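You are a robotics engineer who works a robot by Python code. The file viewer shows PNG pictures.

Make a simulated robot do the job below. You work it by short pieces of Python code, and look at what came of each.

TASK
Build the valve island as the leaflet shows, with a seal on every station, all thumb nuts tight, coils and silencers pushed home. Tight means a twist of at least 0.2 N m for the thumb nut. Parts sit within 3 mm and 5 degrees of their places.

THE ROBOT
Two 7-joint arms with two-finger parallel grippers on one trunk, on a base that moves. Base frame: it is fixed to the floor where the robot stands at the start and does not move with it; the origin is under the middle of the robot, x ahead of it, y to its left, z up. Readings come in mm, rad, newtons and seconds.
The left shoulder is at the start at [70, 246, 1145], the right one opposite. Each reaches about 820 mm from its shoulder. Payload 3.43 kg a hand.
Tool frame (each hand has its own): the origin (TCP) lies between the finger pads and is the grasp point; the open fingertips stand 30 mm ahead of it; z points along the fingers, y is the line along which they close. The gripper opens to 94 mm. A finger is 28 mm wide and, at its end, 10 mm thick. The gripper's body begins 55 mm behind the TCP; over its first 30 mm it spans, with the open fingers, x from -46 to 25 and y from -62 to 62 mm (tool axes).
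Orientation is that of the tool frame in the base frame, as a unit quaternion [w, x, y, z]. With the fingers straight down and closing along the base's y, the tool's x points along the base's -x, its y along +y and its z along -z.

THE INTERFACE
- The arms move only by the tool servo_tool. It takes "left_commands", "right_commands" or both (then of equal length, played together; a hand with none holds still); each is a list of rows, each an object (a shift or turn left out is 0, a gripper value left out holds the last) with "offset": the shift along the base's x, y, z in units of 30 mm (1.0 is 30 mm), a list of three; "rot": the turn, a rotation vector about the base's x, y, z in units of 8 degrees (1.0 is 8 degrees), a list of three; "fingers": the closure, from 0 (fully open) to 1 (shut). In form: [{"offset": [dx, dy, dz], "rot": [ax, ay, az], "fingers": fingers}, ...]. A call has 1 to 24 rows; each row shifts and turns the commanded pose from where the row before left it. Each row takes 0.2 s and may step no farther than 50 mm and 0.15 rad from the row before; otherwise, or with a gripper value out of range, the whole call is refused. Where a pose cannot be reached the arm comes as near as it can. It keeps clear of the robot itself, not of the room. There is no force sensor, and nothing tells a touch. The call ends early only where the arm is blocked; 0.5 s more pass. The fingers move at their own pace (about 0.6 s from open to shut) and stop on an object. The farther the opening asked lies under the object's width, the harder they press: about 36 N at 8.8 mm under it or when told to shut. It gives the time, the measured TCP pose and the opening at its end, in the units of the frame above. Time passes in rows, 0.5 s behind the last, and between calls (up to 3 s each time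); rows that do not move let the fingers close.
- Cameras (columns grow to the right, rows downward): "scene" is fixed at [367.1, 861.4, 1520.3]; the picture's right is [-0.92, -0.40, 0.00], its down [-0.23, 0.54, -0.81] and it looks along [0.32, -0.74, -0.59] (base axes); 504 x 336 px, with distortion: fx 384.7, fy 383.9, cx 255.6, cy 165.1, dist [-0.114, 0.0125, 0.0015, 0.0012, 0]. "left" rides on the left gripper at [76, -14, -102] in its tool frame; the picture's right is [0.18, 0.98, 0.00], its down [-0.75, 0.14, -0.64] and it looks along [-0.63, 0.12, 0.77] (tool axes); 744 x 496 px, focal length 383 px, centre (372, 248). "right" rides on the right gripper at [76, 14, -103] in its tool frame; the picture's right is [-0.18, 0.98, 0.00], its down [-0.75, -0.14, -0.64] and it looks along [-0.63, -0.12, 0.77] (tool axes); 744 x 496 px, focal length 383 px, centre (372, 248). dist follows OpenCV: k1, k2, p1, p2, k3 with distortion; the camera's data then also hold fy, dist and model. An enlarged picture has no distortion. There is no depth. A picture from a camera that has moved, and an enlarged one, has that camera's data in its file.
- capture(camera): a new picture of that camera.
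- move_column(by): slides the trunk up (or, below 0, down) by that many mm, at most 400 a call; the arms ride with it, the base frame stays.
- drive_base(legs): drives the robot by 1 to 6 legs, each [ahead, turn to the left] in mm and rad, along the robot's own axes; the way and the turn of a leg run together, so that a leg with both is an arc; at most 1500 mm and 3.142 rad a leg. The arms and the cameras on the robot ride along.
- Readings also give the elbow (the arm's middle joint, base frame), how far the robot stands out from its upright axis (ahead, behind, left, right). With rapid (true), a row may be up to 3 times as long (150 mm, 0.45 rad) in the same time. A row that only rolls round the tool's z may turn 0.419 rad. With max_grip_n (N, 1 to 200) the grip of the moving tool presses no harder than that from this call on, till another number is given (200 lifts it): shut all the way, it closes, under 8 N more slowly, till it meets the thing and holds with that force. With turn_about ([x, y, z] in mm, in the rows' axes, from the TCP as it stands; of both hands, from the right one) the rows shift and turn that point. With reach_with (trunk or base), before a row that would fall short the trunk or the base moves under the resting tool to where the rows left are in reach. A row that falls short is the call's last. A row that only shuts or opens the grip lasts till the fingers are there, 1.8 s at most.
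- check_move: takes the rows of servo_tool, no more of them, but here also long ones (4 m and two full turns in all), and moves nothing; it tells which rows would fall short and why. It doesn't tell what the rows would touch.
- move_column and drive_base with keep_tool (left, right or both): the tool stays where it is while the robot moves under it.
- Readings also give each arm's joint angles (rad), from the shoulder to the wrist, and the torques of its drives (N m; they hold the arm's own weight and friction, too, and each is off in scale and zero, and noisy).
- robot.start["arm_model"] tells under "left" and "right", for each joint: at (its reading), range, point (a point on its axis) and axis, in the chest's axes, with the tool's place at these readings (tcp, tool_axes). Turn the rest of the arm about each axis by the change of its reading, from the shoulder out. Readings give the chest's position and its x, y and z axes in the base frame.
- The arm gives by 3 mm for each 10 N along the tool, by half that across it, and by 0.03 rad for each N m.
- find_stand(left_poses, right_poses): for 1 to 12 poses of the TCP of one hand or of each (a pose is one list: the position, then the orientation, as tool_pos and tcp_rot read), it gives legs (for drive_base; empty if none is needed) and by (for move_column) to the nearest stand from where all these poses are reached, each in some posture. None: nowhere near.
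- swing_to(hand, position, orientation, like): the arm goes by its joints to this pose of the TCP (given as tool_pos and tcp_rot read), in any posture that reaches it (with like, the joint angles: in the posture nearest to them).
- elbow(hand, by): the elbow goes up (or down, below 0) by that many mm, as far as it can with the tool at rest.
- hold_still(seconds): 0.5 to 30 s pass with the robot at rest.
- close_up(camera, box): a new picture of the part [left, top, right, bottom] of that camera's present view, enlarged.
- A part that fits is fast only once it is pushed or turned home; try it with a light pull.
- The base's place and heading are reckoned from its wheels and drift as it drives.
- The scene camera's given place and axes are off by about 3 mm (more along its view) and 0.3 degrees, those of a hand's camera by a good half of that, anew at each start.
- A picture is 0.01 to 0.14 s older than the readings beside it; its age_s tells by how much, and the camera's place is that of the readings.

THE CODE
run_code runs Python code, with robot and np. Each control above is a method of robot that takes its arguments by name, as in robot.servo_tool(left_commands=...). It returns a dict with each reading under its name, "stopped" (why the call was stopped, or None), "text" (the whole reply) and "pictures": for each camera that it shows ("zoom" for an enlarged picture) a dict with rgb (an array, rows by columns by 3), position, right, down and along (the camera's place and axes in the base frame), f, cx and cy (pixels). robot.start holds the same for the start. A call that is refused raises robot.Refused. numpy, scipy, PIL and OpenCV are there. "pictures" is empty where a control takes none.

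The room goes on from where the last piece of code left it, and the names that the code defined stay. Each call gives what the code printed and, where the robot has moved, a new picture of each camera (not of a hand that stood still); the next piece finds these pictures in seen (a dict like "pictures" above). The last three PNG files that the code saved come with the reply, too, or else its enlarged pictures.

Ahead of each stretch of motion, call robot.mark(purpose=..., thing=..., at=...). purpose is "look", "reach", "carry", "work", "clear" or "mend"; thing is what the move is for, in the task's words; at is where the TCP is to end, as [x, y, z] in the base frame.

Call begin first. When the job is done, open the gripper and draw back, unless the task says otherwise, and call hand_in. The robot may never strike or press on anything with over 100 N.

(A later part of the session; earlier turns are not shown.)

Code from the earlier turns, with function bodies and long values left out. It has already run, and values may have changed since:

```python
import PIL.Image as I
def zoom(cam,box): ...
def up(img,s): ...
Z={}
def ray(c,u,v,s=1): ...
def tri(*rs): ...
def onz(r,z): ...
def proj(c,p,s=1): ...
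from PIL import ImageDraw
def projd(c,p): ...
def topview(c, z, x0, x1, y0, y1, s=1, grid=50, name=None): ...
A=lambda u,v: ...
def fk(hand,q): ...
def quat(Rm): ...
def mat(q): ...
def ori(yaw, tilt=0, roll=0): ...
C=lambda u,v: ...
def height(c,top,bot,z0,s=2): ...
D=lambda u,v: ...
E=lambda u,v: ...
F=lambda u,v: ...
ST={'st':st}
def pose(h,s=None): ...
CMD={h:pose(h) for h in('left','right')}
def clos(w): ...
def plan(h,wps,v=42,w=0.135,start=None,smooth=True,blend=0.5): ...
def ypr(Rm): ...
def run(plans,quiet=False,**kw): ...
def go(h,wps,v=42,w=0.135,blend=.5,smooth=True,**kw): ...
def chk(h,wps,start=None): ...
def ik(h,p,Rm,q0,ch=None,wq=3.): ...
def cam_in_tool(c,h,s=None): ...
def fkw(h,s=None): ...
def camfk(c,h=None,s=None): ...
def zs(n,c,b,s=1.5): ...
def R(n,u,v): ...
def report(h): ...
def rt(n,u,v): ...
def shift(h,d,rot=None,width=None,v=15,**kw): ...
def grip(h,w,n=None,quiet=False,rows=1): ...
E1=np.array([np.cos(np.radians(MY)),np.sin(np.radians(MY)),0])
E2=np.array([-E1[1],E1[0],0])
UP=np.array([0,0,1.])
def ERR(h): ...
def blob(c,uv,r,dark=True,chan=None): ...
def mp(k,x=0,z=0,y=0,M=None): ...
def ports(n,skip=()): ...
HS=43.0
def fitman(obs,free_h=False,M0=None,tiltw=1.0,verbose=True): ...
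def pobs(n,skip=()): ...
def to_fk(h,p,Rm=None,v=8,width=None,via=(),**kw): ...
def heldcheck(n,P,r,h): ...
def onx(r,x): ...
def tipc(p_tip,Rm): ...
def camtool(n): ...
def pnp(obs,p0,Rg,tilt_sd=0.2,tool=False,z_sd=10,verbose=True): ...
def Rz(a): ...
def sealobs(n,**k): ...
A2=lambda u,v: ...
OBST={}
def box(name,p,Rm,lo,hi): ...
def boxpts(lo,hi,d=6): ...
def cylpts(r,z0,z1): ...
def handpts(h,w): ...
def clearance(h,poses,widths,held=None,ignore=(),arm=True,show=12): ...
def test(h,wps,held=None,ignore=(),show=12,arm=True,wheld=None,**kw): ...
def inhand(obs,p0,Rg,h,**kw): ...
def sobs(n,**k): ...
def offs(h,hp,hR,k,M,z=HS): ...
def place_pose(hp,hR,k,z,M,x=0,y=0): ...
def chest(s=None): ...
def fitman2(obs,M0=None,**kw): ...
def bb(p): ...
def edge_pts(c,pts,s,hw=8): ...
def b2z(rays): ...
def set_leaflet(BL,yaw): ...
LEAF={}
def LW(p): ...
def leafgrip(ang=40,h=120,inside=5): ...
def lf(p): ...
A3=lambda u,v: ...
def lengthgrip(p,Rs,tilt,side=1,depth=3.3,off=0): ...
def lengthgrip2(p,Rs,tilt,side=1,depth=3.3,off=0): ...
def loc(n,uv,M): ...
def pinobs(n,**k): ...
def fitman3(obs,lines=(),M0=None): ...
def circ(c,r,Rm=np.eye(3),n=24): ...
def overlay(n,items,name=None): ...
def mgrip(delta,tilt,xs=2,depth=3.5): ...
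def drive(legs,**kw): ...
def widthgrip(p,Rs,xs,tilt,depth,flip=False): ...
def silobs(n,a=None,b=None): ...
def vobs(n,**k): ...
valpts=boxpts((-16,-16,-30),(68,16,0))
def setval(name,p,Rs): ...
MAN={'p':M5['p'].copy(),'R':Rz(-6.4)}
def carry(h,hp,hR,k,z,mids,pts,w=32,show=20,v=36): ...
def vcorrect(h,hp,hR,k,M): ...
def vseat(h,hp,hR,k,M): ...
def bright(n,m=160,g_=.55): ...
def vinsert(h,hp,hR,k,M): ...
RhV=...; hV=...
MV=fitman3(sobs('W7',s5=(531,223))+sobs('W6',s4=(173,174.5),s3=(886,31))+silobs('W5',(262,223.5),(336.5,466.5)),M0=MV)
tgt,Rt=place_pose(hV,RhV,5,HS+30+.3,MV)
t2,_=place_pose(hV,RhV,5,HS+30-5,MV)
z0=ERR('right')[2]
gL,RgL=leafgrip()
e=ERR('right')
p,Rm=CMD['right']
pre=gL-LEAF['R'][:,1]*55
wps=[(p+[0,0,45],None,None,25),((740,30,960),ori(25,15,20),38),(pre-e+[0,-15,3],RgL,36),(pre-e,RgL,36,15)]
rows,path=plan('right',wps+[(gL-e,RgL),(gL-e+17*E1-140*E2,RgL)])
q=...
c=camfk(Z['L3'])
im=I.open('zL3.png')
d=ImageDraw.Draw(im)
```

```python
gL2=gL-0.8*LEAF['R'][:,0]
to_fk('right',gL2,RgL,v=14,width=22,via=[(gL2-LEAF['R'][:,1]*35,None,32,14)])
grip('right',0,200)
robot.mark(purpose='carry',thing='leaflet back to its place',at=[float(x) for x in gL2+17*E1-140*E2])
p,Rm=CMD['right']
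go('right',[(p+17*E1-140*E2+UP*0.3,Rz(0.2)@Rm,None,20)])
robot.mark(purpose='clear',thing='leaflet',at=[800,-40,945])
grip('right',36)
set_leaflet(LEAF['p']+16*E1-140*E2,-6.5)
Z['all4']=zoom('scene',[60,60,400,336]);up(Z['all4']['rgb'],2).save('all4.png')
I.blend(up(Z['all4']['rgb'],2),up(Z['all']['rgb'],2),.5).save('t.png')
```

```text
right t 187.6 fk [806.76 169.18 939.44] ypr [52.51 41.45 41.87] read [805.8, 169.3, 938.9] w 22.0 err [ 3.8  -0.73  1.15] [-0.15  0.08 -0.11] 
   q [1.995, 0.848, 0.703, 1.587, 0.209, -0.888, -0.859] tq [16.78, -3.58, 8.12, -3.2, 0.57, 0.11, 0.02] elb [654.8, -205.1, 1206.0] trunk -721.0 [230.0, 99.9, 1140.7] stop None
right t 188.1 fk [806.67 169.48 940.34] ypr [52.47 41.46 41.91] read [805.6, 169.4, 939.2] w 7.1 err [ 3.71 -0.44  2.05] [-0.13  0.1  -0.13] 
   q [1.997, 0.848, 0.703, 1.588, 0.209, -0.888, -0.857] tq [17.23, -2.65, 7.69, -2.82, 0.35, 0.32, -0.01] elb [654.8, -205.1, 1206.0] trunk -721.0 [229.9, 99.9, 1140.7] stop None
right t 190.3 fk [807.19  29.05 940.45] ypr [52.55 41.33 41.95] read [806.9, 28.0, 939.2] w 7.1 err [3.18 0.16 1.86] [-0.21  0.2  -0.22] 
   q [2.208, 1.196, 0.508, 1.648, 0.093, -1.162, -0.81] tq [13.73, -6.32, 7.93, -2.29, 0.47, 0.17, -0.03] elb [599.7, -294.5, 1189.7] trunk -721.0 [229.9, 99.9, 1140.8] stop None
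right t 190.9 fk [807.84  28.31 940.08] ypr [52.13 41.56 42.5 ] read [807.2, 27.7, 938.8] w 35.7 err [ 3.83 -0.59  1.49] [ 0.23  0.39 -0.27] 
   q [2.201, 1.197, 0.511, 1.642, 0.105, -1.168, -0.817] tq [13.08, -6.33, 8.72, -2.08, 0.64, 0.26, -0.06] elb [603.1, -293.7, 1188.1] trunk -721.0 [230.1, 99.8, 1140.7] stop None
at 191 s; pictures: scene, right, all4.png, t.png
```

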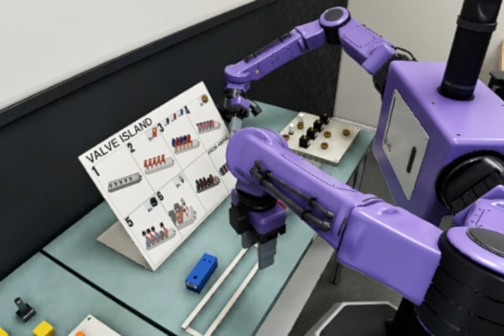

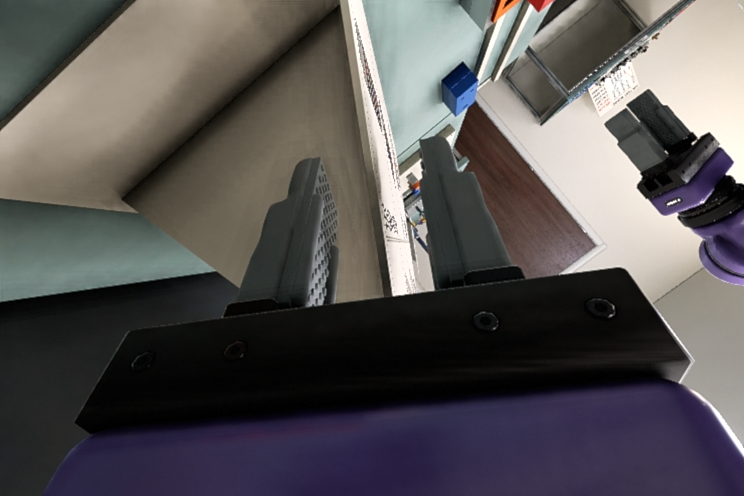

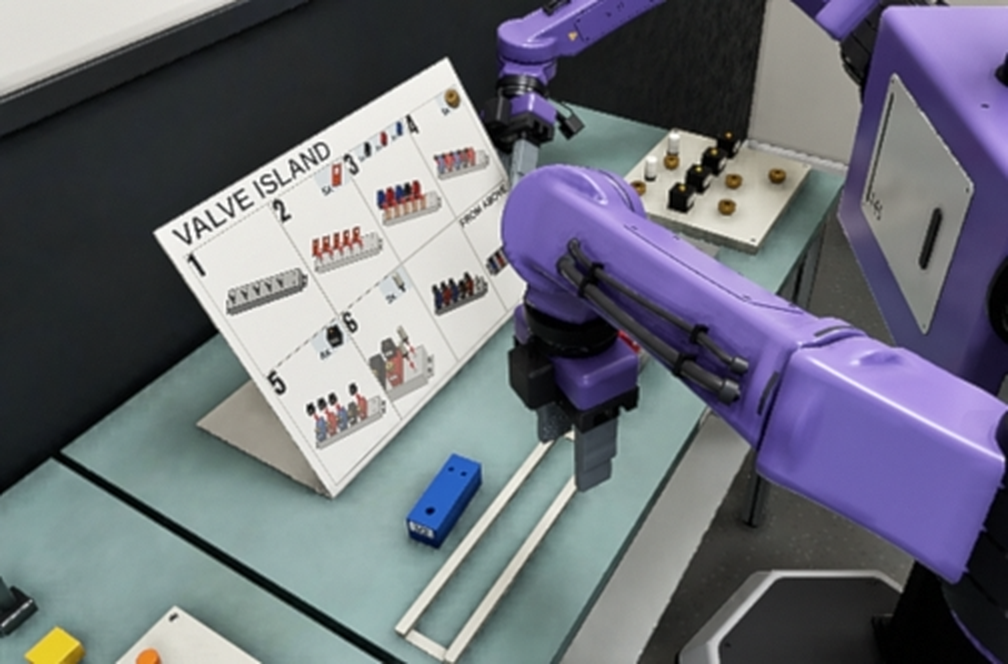

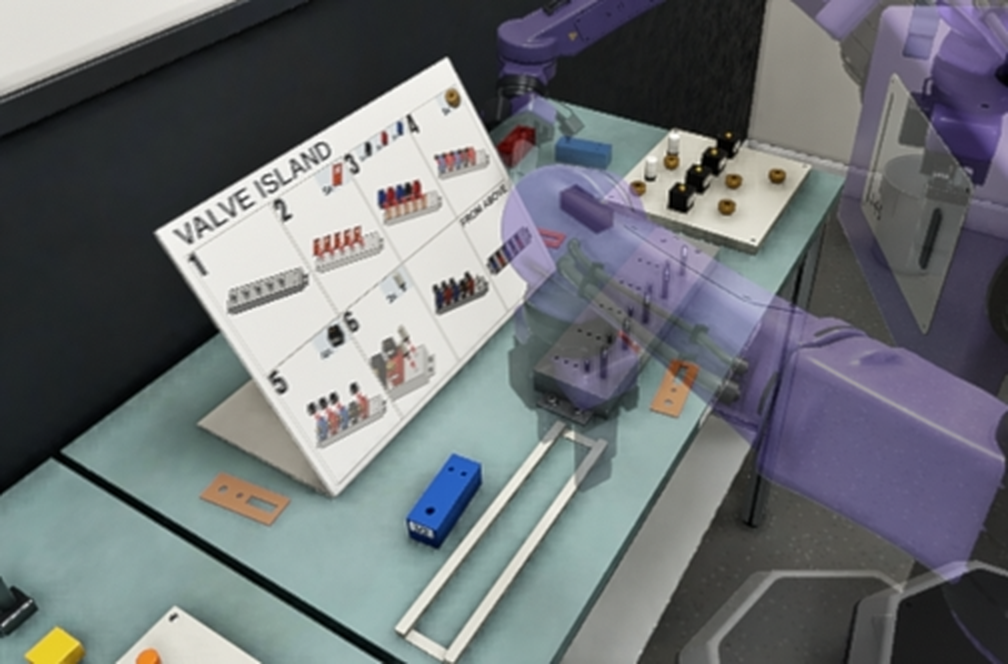

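```python
zs('X0','left',[80,40,320,200]);
```

```text
at 191 s; pictures: zX0.png
```

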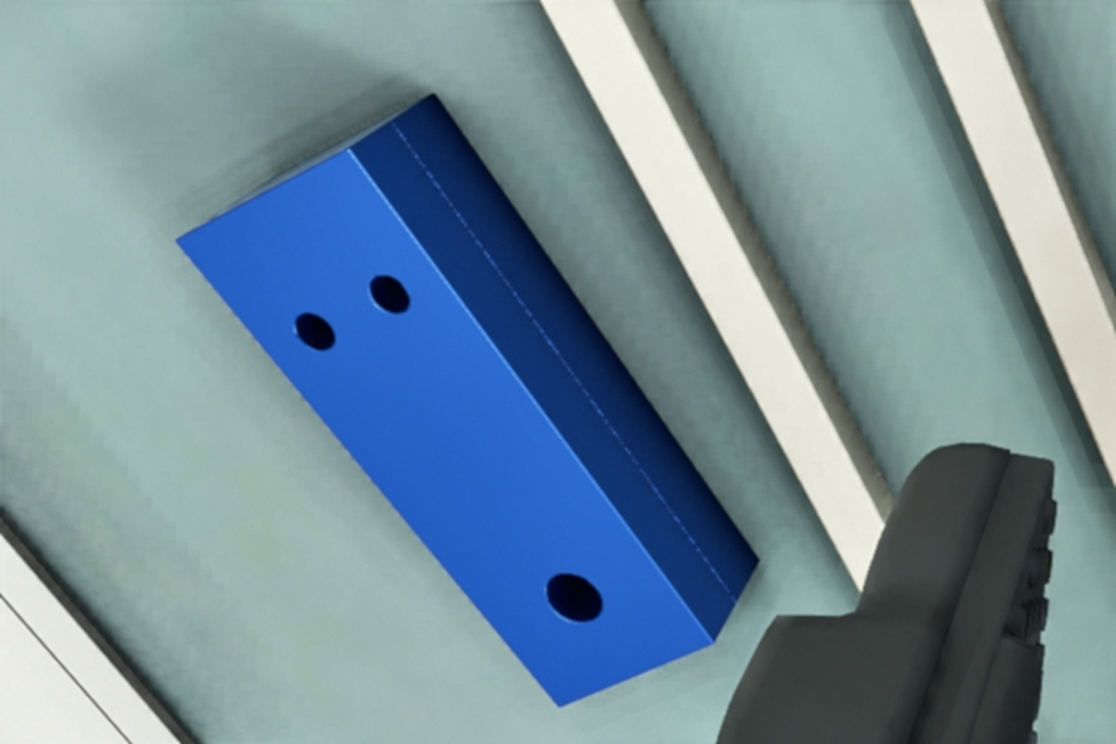

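```python
pV,RsV=pnp(vobs('X0',big=(574.5,597.5),hl=(315,331.5),hr=(390,294),fl=(176,241),fr=(349,149),nl=(560,708),nr=(713,643),bfr=(434,92),bnr=(759,561)),(685,445,850),Rz(-90))
setval('blue1',pV,RsV)
gV,RgV=widthgrip(pV,RsV,22,0,14,flip=True);e=ERR('left')
wl=[(gV-e+UP*60+[-15,0,0],ori(85),46),(gV-e+UP*28,RgV,46,15)]
test('left',wl+[(gV-e,RgV)],show=25)
p,Rm=CMD['right']
wr=[(p-E2*60,None,None,22),((720,-130,1000),ori(75,0),40)]
test('right',wr,show=25)
robot.mark(purpose='reach',thing='blue valve for station 1',at=[float(x) for x in gV])
run({'left':plan('left',wl,v=30),'right':plan('right',wr,v=36)})
zs('X1','left',[240,0,500,260]);
```

```text
pnp p [683.63 442.39 848.73] zyx [-90.66   0.05   0.11] d [ 2.61 -1.37 -1.27  0.11  0.05 -0.66] res [-1.0, -0.7, 0.6, 0.8, -0.0, 0.9, -1.3, 0.3, -0.1, -0.5, -1.7, -0.2, 0.9, -0.1, 1.3, 0.5, 1.5, -1.2]
clear: [('rack', 'fing', 2.7, 7), ('blue1', 'fing', 7.0, 7), ('table', 'fing', 17.7, 7)] of 8 q_end [ 1.76  0.44  1.06  1.49  1.41  1.38 -1.44]
clear: [('leaf', 'fing', 15.1, 0)] of 12 q_end [ 2.47  1.78  0.9   2.21 -0.7  -2.35  0.46]
left t 193.8 fk [682.74 419.93 891.37] ypr [88.56 -0.27  0.03] read [683.1, 420.9, 890.7] w 45.3 err [ 0.93 -2.04  0.07] [-0.26  0.03 -0.78] 
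   q [1.822, 0.454, 1.065, 1.51, 1.435, 1.422, -1.47] tq [16.16, 0.03, 7.18, -2.19, -0.02, 0.11, -0.07] elb [396.9, 557.0, 1191.8] trunk -721.0 [230.0, 99.8, 1140.7] stop None
right t 193.8 fk [ 722.04 -130.03 1001.23] ypr [74.91  0.51 -0.11] read [723.3, -130.1, 1000.2] w 39.0 err [ 2.04 -0.03  1.23] [ 0.46 -0.24 -0.09] 
   q [2.51, 1.801, 0.876, 2.217, -0.698, -2.361, 0.475] tq [6.96, -9.55, 8.24, -0.75, 0.02, 0.05, 0.0] elb [497.7, -365.3, 1092.2] trunk -721.0 [230.0, 99.8, 1140.7] stop None
at 194 s; pictures: scene, right, left, zX1.png
```

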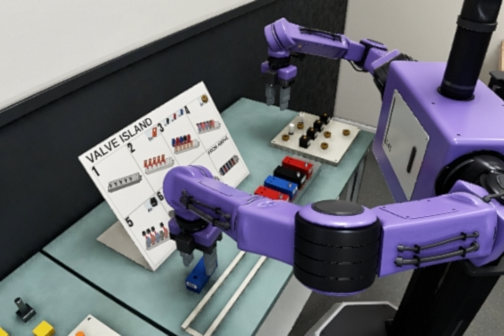

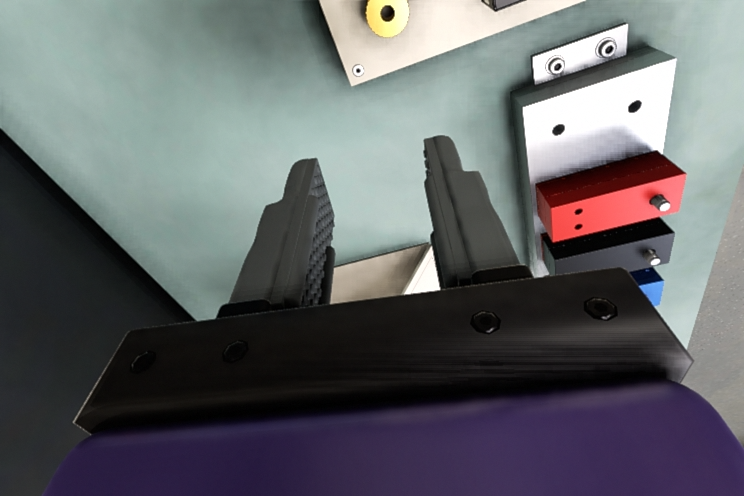

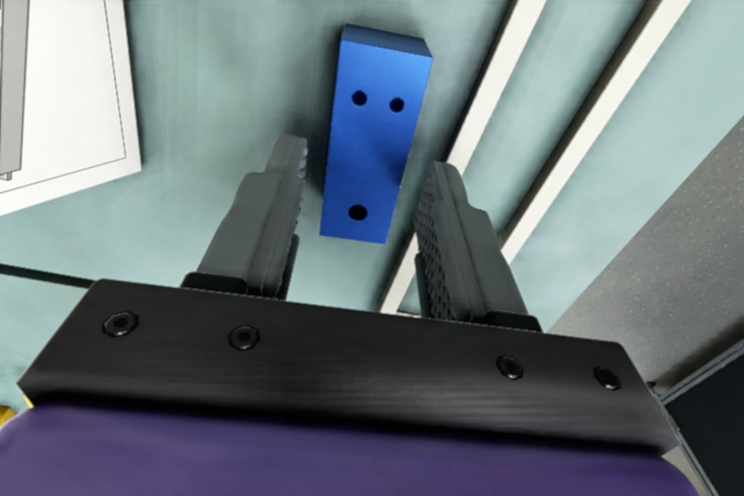

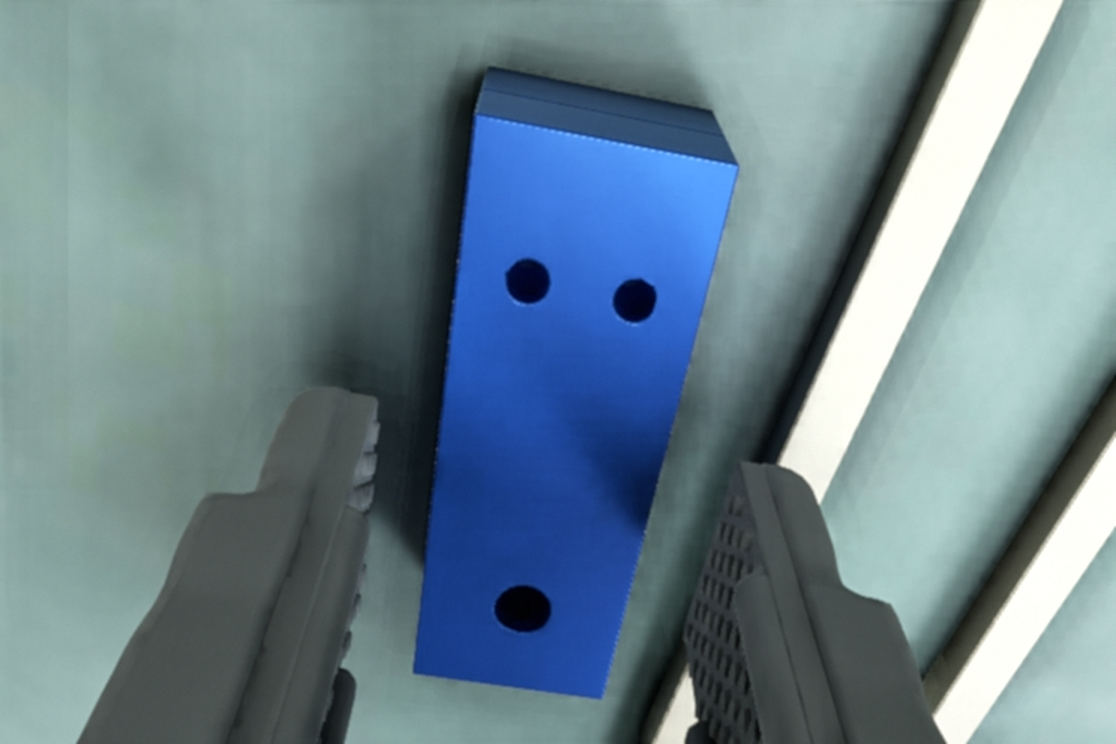

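```python
pV,RsV=pnp(vobs('X1',big=(523,609),hl=(528,281.5),hr=(635,300.5),fl=(475,113),fr=(739,165),nl=(413,673),nr=(602,698),bfr=(712,111),bfl=(488,67)),pV,RsV)
gV,RgV=widthgrip(pV,RsV,20,0,13,flip=True)
to_fk('left',gV,RgV,v=12)
grip('left',0,200)
del OBST['blue1']
robot.mark(purpose='carry',thing='blue valve to station 1',at=[620,216,902])
p=CMD['left'][0]
go('left',[(p+[0,0,12],None,None,8),(p+[-15,-25,72],None,None,30)])
zs('X2','left',[240,20,500,300]);
```

```text
pnp p [682.58 442.22 848.82] zyx [-90.86   0.11   0.15] d [ 0.19 -1.05  0.1   0.03  0.05 -0.2 ] res [0.0, -1.3, -0.3, -0.0, -0.7, -0.1, 0.3, 0.7, 0.2, -0.0, -0.3, 0.2, 0.7, 0.8, 0.2, 0.2, -0.1, -0.6]
left t 195.0 fk [682.99 423.   866.63] ypr [89.19 -0.17  0.08] read [683.4, 422.2, 865.8] w 45.3 err [ 1.65 -1.26  0.91] [-0.43  0.11 -0.73] 
   q [1.775, 0.445, 1.052, 1.487, 1.421, 1.379, -1.447] tq [15.56, -0.87, 7.21, -2.41, -0.05, 0.02, -0.07] elb [398.2, 553.2, 1178.7] trunk -721.0 [230.1, 99.8, 1140.7] stop None
left t 195.5 fk [682.51 422.4  865.51] ypr [89.27 -0.16  0.08] read [683.0, 421.9, 865.7] w 31.6 err [ 1.16 -1.86 -0.2 ] [-0.43  0.11 -0.65] 
   q [1.773, 0.445, 1.052, 1.489, 1.419, 1.377, -1.442] tq [15.48, -0.86, 7.12, -2.49, 0.01, 0.03, -0.11] elb [403.3, 556.6, 1181.0] trunk -721.0 [229.9, 99.8, 1140.7] stop None
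left t 197.0 fk [667.89 397.63 939.66] ypr [89.37 -0.13 -0.01] read [666.9, 396.2, 938.2] w 31.6 err [ 1.54 -1.63  1.94] [-0.4   0.03 -0.55] 
   q [1.927, 0.473, 1.094, 1.616, 1.454, 1.499, -1.415] tq [15.53, -0.76, 7.97, -3.23, 0.05, 0.18, -0.14] elb [387.0, 556.5, 1218.8] trunk -721.0 [230.2, 99.9, 1140.7] stop None
at 197 s; pictures: scene, left, zX2.png
```

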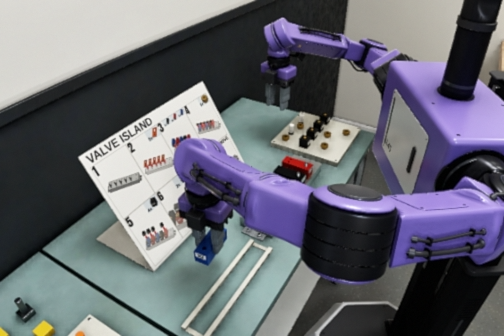

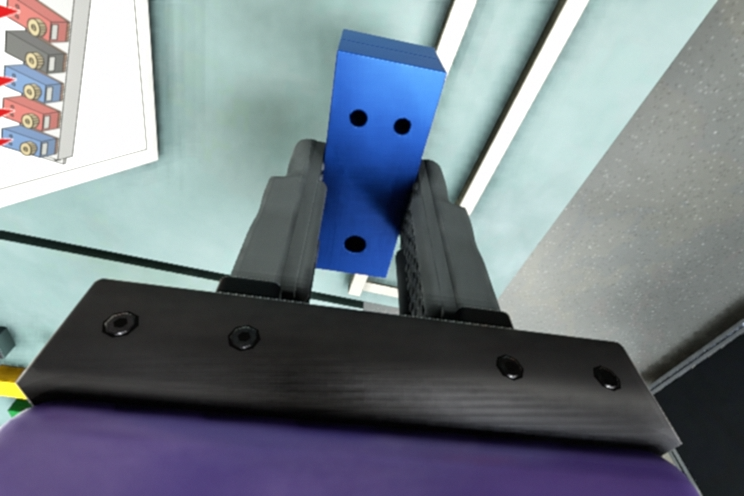

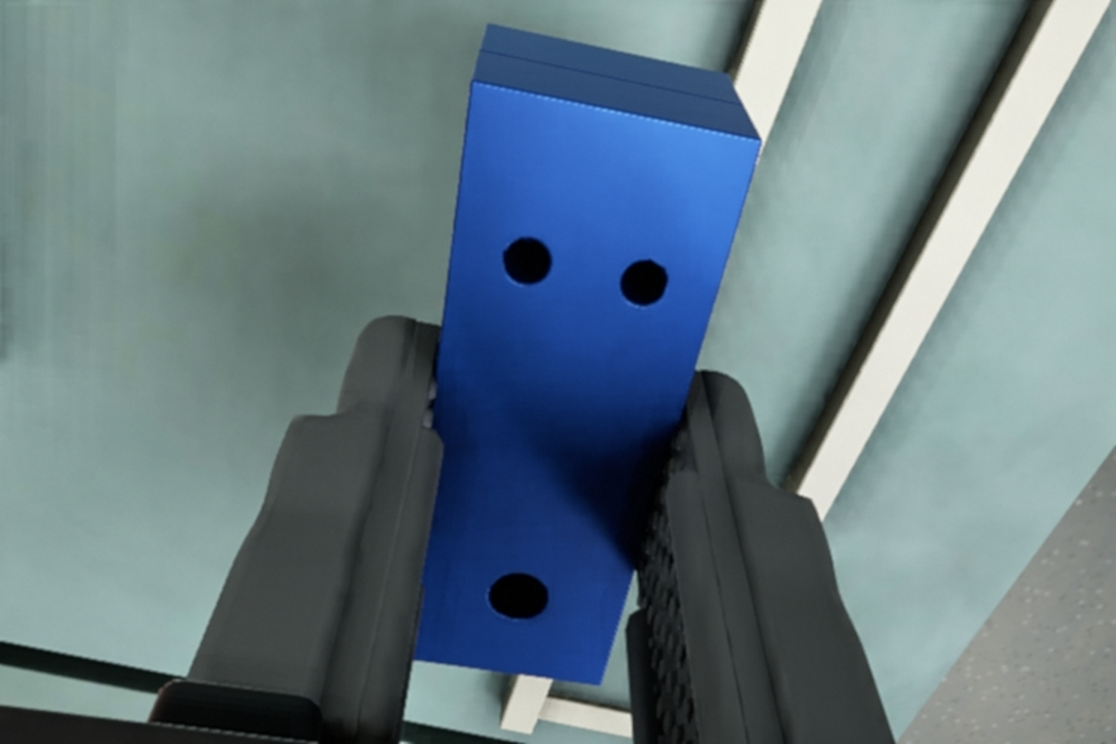

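```python
import inspect
hV,RhV=pnp(vobs('X2',big=(518.5,596), hl=(527.5,260.5), hr=(644.5,283), fl=(470,81), fr=(761,140), nr=(601,684), bfl=(488,23), bfr=(729,73)),RgV.T@(pV-gV),RgV.T@RsV,tool=True,tilt_sd=0.3)
print(hV,RhV, RgV.T@(pV-gV))
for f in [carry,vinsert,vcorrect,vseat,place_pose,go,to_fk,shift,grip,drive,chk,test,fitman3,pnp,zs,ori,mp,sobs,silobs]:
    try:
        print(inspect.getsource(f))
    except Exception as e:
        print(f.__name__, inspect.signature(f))
```

```text
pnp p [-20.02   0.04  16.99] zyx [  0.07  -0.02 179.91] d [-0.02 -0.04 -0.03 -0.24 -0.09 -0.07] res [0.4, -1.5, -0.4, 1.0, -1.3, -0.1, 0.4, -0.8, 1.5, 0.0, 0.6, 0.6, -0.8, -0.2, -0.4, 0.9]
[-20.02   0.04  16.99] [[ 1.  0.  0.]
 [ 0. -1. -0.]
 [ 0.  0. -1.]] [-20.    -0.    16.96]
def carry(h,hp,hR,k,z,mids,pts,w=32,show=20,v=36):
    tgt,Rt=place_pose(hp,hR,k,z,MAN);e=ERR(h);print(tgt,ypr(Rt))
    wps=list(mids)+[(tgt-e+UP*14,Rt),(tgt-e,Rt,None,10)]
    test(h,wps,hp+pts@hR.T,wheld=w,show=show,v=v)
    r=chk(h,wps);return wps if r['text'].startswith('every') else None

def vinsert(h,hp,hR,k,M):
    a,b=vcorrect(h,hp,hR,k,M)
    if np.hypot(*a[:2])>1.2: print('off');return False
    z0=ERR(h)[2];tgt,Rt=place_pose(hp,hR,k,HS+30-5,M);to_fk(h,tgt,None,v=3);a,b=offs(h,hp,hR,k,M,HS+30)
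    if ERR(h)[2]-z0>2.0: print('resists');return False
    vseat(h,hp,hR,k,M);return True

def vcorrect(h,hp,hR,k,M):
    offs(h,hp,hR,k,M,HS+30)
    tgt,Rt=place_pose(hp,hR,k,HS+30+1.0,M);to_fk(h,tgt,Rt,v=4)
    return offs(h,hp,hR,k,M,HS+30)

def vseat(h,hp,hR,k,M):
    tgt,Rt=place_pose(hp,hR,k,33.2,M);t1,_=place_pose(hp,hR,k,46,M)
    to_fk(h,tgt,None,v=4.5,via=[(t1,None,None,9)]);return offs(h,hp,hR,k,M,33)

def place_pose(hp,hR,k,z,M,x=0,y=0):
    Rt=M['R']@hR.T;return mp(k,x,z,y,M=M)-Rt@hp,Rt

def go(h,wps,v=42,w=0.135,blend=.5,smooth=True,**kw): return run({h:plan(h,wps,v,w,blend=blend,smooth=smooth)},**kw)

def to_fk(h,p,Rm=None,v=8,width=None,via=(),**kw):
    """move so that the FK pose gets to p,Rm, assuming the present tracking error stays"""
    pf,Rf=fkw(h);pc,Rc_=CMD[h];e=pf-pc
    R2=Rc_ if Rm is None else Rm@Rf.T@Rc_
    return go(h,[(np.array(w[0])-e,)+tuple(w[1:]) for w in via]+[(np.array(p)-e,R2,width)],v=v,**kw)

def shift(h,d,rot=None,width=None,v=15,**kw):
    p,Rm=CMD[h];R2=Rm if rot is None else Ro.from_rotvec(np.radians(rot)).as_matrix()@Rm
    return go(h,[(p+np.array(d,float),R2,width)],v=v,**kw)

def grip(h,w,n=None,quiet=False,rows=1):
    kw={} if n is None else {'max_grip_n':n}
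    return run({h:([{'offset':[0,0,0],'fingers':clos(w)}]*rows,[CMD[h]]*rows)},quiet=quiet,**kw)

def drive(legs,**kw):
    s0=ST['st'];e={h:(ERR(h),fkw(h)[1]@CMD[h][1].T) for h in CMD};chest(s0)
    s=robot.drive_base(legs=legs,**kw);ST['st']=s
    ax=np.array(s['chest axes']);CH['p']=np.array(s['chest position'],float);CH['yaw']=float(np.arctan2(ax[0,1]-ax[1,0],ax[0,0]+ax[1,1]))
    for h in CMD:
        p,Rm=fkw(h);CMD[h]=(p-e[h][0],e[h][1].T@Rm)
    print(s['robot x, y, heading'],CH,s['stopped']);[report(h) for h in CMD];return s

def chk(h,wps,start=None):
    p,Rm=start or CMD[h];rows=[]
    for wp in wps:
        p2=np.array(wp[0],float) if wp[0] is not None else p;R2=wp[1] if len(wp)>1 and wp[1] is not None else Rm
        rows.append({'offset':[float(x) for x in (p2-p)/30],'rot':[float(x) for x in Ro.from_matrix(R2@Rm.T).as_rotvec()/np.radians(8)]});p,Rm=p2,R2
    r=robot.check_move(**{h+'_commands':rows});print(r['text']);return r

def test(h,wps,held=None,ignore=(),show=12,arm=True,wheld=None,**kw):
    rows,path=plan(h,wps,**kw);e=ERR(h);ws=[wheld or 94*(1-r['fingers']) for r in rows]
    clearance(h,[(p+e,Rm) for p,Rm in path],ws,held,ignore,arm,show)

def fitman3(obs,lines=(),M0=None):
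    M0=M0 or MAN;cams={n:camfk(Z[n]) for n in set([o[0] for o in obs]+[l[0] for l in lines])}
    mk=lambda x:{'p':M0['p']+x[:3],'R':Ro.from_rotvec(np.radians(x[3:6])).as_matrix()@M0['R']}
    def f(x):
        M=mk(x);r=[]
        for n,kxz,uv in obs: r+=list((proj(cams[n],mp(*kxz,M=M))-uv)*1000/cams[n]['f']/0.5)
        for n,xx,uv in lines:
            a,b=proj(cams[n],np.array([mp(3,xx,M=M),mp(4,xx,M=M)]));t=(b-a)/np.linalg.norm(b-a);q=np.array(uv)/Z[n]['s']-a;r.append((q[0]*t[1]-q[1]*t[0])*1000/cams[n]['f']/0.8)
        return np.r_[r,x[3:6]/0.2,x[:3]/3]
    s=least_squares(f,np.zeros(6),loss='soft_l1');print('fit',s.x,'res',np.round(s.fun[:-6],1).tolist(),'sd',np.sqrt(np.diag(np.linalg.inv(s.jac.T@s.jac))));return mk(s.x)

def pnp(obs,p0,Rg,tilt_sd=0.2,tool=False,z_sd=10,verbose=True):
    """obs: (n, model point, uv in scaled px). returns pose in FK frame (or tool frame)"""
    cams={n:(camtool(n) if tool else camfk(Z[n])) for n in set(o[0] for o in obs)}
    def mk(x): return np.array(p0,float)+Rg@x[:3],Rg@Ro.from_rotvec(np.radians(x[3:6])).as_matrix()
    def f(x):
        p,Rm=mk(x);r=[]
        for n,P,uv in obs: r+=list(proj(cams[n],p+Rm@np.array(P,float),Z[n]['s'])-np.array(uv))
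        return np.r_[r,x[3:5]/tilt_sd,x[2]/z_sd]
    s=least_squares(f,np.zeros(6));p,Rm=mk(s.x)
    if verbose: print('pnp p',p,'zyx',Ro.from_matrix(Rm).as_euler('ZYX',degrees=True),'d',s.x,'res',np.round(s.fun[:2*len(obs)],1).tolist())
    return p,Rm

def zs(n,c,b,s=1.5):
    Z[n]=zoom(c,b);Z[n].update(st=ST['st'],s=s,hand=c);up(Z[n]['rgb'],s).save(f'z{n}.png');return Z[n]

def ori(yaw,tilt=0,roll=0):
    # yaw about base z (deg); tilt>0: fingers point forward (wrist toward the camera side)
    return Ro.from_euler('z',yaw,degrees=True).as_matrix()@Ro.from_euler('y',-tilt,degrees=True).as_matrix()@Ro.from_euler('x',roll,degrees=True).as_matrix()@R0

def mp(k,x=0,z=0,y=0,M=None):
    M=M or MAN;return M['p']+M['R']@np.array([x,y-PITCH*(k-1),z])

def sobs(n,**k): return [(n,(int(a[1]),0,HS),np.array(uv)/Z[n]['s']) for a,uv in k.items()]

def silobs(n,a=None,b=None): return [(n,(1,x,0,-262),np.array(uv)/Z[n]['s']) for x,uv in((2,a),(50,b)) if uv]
at 197 s; pictures: none, as the robot has not moved
```

```python
wps=carry('left',hV,RhV,1,HS+30+6,[((640,300,960),ori(130))],valpts)
print(wps is not None)
```

```text
[620.34 215.97 947.5 ] [173.67  -0.02  -0.09]
clear: [('stud1', 'held', 5.1, 13)] of 14 q_end [1.88 0.17 1.28 1.75 1.39 1.54 0.51]
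every row is in reach
True
at 197 s; pictures: scene
```

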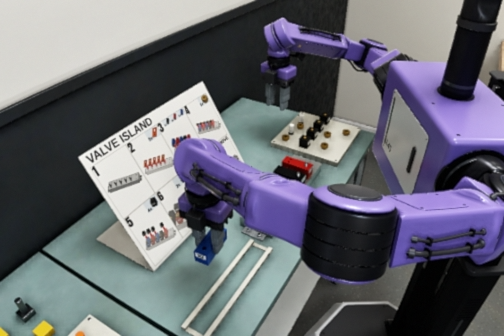

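```python
robot.mark(purpose='carry',thing='blue valve to station 1',at=[620,216,905])
go('left',wps,v=36)
zs('Y1','left',[150,100,744,496])
```

```text
left t 200.2 fk [620.44 216.12 946.21] ypr [173.22  -0.3    0.07] read [619.6, 215.6, 945.9] w 31.6 err [ 1.64 -1.48  0.66] [-0.19 -0.26 -0.45] 
   q [1.88, 0.178, 1.276, 1.752, 1.386, 1.532, 0.511] tq [13.39, 1.72, 7.98, -2.33, -0.13, -0.01, -0.05] elb [436.8, 490.7, 1218.5] trunk -721.0 [230.3, 99.9, 1140.7] stop None
at 200 s; pictures: scene, left, zY1.png
```

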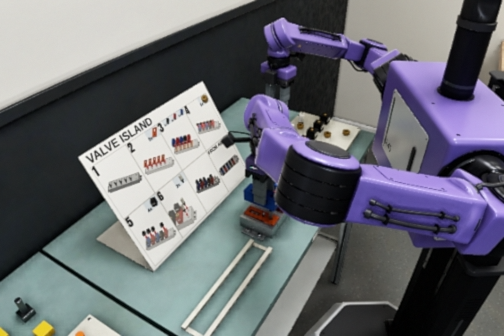

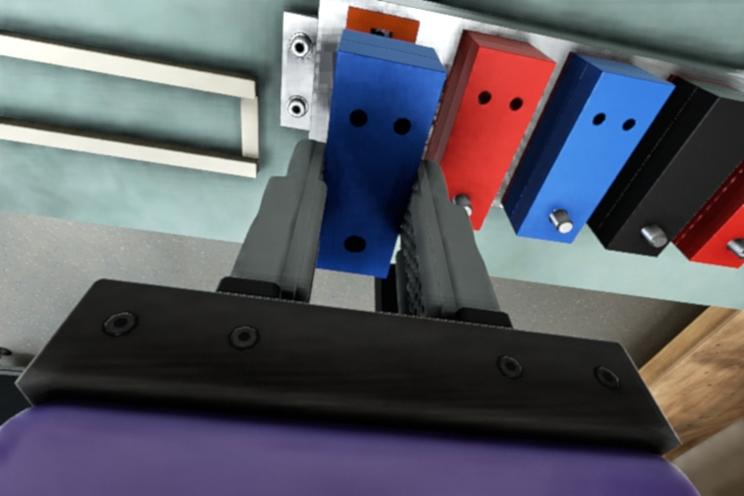

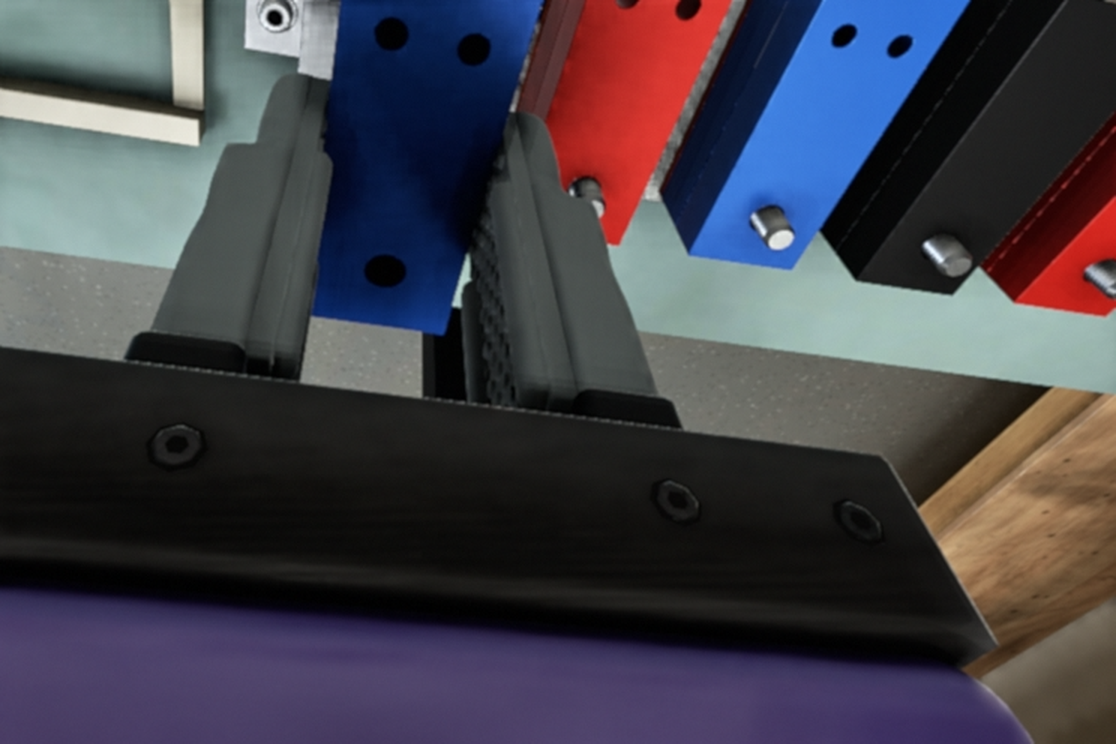

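```python
zs('Y2','left',[450,70,744,266]);zs('Y3','left',[250,0,490,160])
print([k for k in Z.keys()][-20:])
```

```text
['U4', 'U5', 'U6', 'W1', 'W2', 'W3', 'W4', 'W5', 'W6', 'W7', 'W8', 'P3r', 'L3', 'all4', 'X0', 'X1', 'X2', 'Y1', 'Y2', 'Y3']
at 200 s; pictures: zY2.png, zY3.png
```

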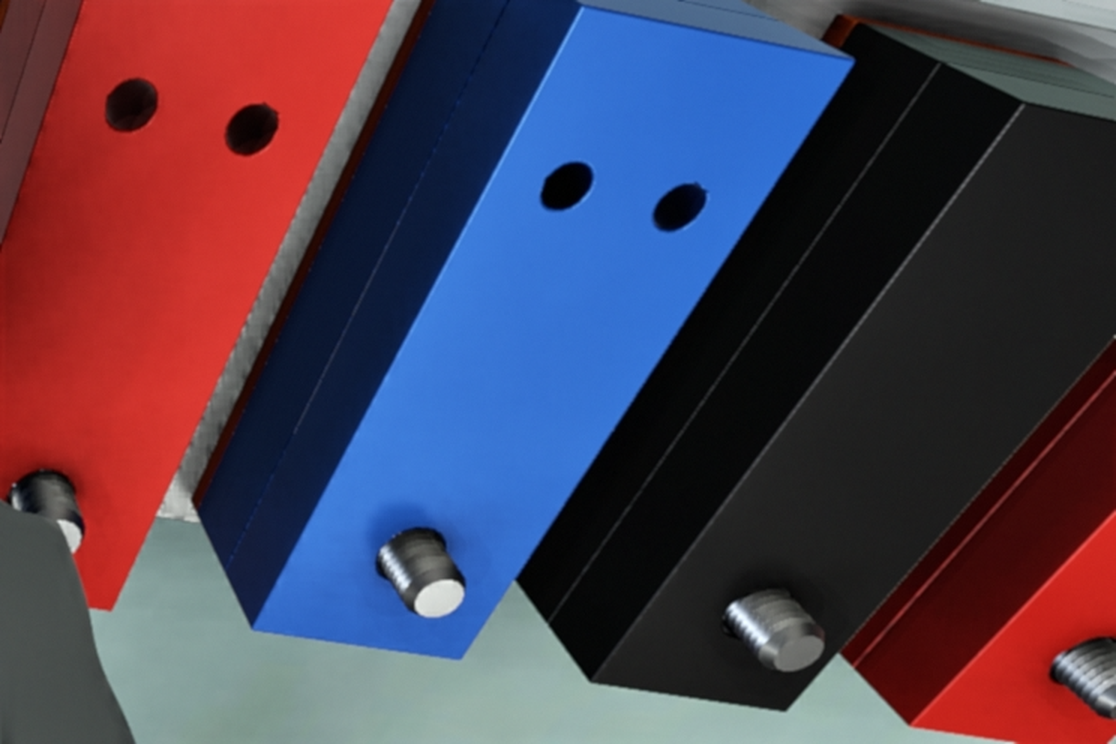

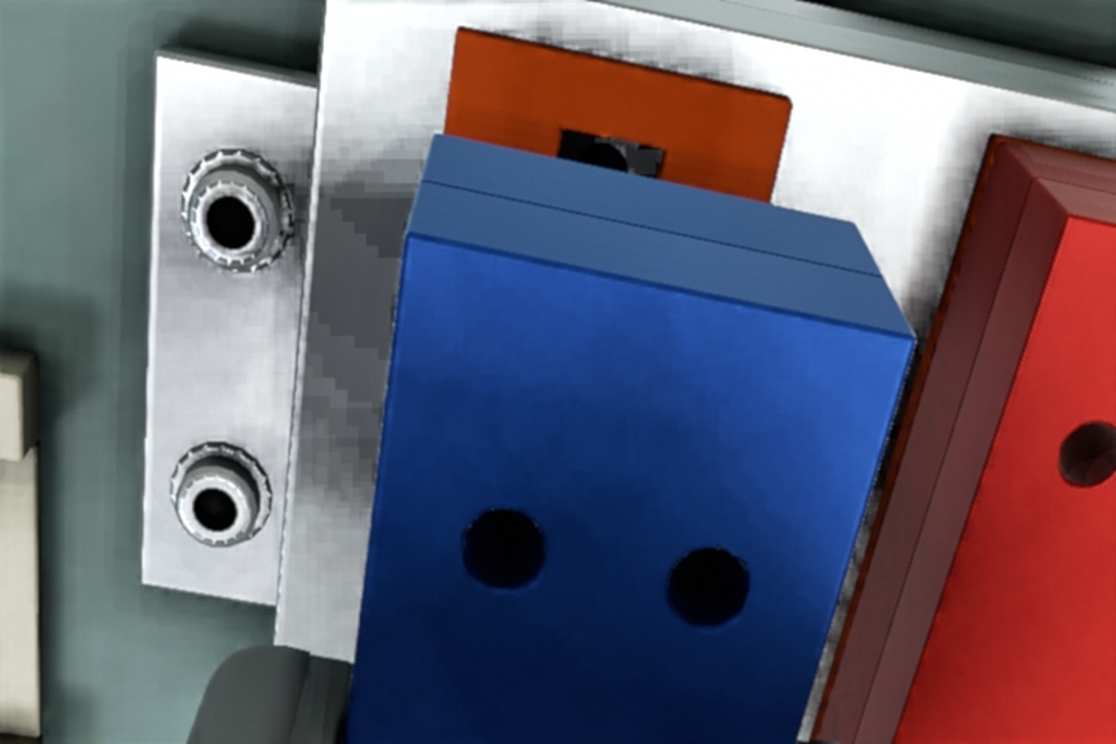

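```python
def hobs(n,k,a,b): # a: +y hole, b: -y hole
    return [(n,(k,50,33,yy),np.array(uv)/Z[n]['s']) for yy,uv in((7,a),(-7,b)) if uv]
ob=sobs('Y2',s3=(439,598),s4=(802,652))+hobs('Y2',2,(131,104),(252,129))+hobs('Y2',3,(567,186),(680,207))
MV=fitman3(ob)
offs('left',hV,RhV,1,MV,HS+30)
c=camfk(Z['Y3'])
for uv in [(458,28),(791,97)]:
    o,d=R('Y3',*uv); P=onz((o,d),MV['p'][2]+3) if False else o+d*((MV['p'][2]+3-o[2])/d[2]); print(MV['R'].T@(P-MV['p']))
print(proj(camfk(Z['Y2']),mp(2,0,HS,M=MV),1.5))
```

```text
fit [ 1.12  0.08  0.66 -0.02  0.05  0.09] res [3.8, -0.4, -0.8, 0.0, -0.4, 0.5, -0.7, -2.7, 0.9, 0.4, -0.0, 0.5] sd [0.21 0.24 0.49 0.16 0.16 0.06]
offset [-1.    0.05  3.96] zyx [-0.55 -0.33 -0.14]
[68.14 15.71  3.07]
[ 68.14 -15.81   3.05]
[ 59.09 539.84]
at 200 s; pictures: none, as the robot has not moved
```

```python
ok=vinsert('left',hV,RhV,1,MV);print(ok)
zs('Y4','left',[200,0,744,362])
```

```text
offset [-1.    0.05  3.96] zyx [-0.55 -0.33 -0.14]
left t 200.9 fk [620.88 215.82 943.21] ypr [173.77   0.12  -0.35] read [621.3, 215.8, 943.3] w 31.6 err [ 0.98 -1.75  0.74] [ 0.09 -0.2  -0.45] 
   q [1.876, 0.168, 1.271, 1.742, 1.384, 1.538, 0.517] tq [13.28, 1.06, 7.7, -2.93, -0.14, -0.01, -0.1] elb [441.1, 484.4, 1219.3] trunk -721.0 [230.2, 99.6, 1140.7] stop None
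offset [-0.66 -0.27  1.11] zyx [0.01 0.09 0.27]
left t 202.1 fk [621.63 215.51 937.52] ypr [173.65   0.11  -0.28] read [621.1, 214.5, 937.7] w 31.6 err [ 1.06 -2.34  1.12] [ 0.03 -0.2  -0.56] 
   q [1.866, 0.164, 1.264, 1.738, 1.379, 1.527, 0.52] tq [13.51, 2.0, 7.96, -2.91, -0.12, 0.03, -0.13] elb [444.9, 486.2, 1217.4] trunk -721.0 [230.1, 99.7, 1140.7] stop None
offset [ 0.13 -0.47 -4.59] zyx [-0.11  0.08  0.21]
left t 203.7 fk [621.87 216.16 902.29] ypr [173.64   0.15  -0.37] read [621.4, 216.0, 903.1] w 31.6 err [ 1.43 -2.28  1.07] [ 0.12 -0.17 -0.57] 
   q [1.805, 0.148, 1.222, 1.726, 1.337, 1.47, 0.555] tq [13.65, 1.74, 7.52, -2.87, -0.56, -0.35, -0.07] elb [450.3, 482.4, 1196.8] trunk -721.0 [229.7, 100.2, 1140.4] stop None
offset [0.32 0.24 0.2 ] zyx [-0.12  0.12  0.3 ]
True
at 204 s; pictures: scene, left, zY4.png
```

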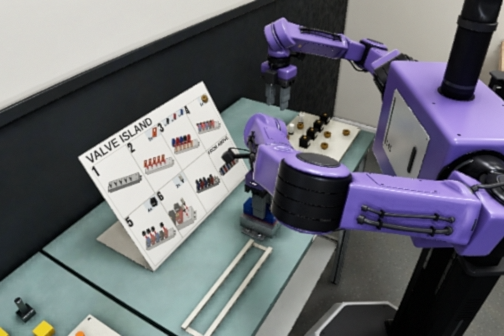

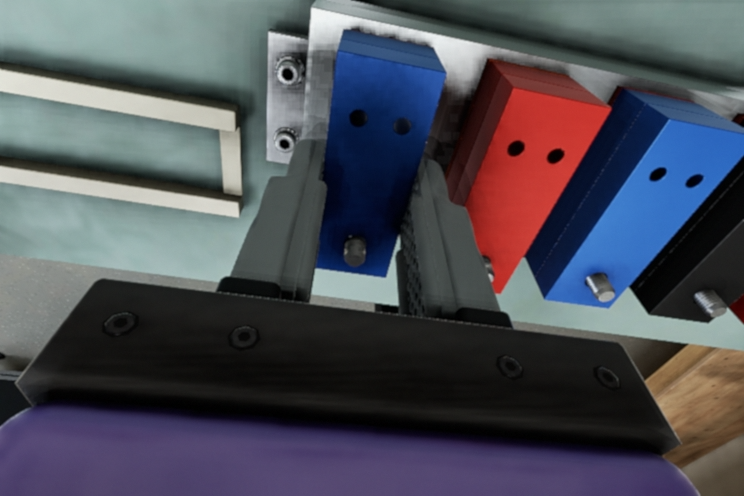

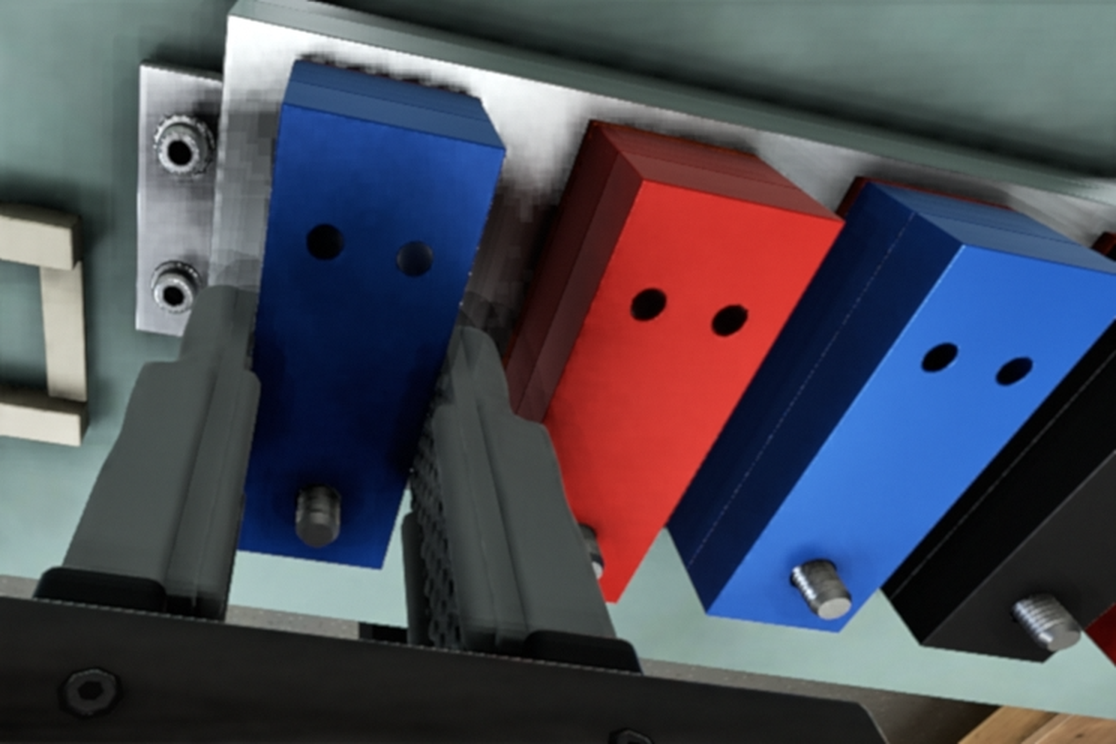

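```python
print(list(OBST.keys()))
p,Rm=CMD['left']
wpsL=[(p+UP*50,None,41),((560,330,990),ori(205),41),((450,480,1000),ori(260,8),41),((364,593,1000),ori(316,15),41)]
test('left',wpsL,v=42);chk('left',wpsL)
```

```text
['leaf', 'foot', 'table', 'wall', 'man', 'stud1', 'pin1', 'stud2', 'pin2', 'stud3', 'pin3', 'stud4', 'pin4', 'stud5', 'pin5', 'tray', 'trayparts', 'rack', 'rib00', 'rib01', 'rib02', 'rib03', 'rib04', 'rib05', 'rib06', 'rib07', 'rib10', 'rib11', 'rib12', 'rib13', 'rib14', 'rib15', 'rib16', 'rib17', 'v2', 'v4', 'v3', 'v5']
clear: [('stud1', 'fing', 3.7, 0)] of 21 q_end [2.16 2.01 1.25 2.32 1.01 2.12 1.63]
every row is in reach
at 204 s; pictures: scene
```

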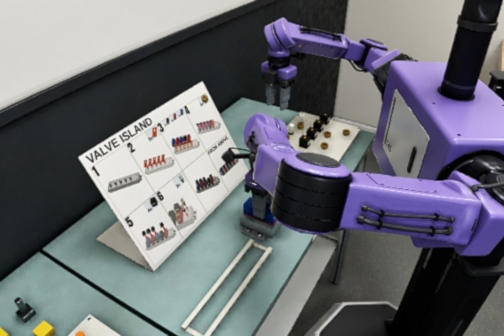

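```python
setval('v1',mp(1,0,33,M=MV),MV['R'])
p,Rm=CMD['left']
wpsL=[(p+UP*50,None,41),((570,320,985),ori(205),41),((490,470,1000),ori(262,8),41),((430,580,1000),ori(316,15),41)]
test('left',wpsL,v=42,show=3);r=chk('left',wpsL)
q,e,J=ik('left',(430,580,1000),ori(316,15),[2.1,1.8,1.25,2.2,1.0,2.0,1.3]);print(q,e,J)
if r['text'].startswith('every'):
    robot.mark(purpose='clear',thing='blue valve on station 1',at=[430,580,1000])
    grip('left',41)
    go('left',wpsL,v=42)
```

```text
clear: [] of 21 q_end [2.14 1.74 1.18 2.23 1.16 1.89 1.88]
every row is in reach
[2.15 1.75 1.18 2.23 1.15 1.9  1.87] 3.8788401398197657e-10 [[ 222.73  290.96 1140.5 ]
 [ 194.88  354.31 1140.5 ]
 [ 148.65  427.39 1132.15]
 [  65.35  613.89 1117.7 ]
 [ 172.37  634.12 1139.4 ]
 [ 394.59  614.05 1183.54]
 [ 404.87  604.25 1130.4 ]]
left t 204.4 fk [622.36 216.43 901.52] ypr [173.62   0.12  -0.3 ] read [622.2, 216.3, 900.5] w 41.4 err [ 1.92 -2.    0.29] [ 0.05 -0.2  -0.59] 
   q [1.801, 0.148, 1.22, 1.724, 1.335, 1.466, 0.555] tq [13.3, 0.4, 7.45, -1.87, -0.02, 0.14, -0.08] elb [446.1, 480.7, 1198.1] trunk -721.0 [230.4, 101.3, 1141.5] stop None
left t 209.0 fk [ 431.93  579.25 1002.54] ypr [-44.49  14.91  -0.09] read [430.3, 579.3, 1001.3] w 41.4 err [ 1.93 -0.75  2.54] [-0.01  0.13 -0.52] 
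   q [2.194, 1.74, 1.133, 2.224, 1.15, 1.909, 1.862] tq [5.79, -6.48, 7.26, -0.38, 0.04, 0.14, -0.11] elb [67.6, 613.5, 1119.5] trunk -721.0 [229.9, 101.5, 1141.5] stop None
at 209 s; pictures: scene, left
```

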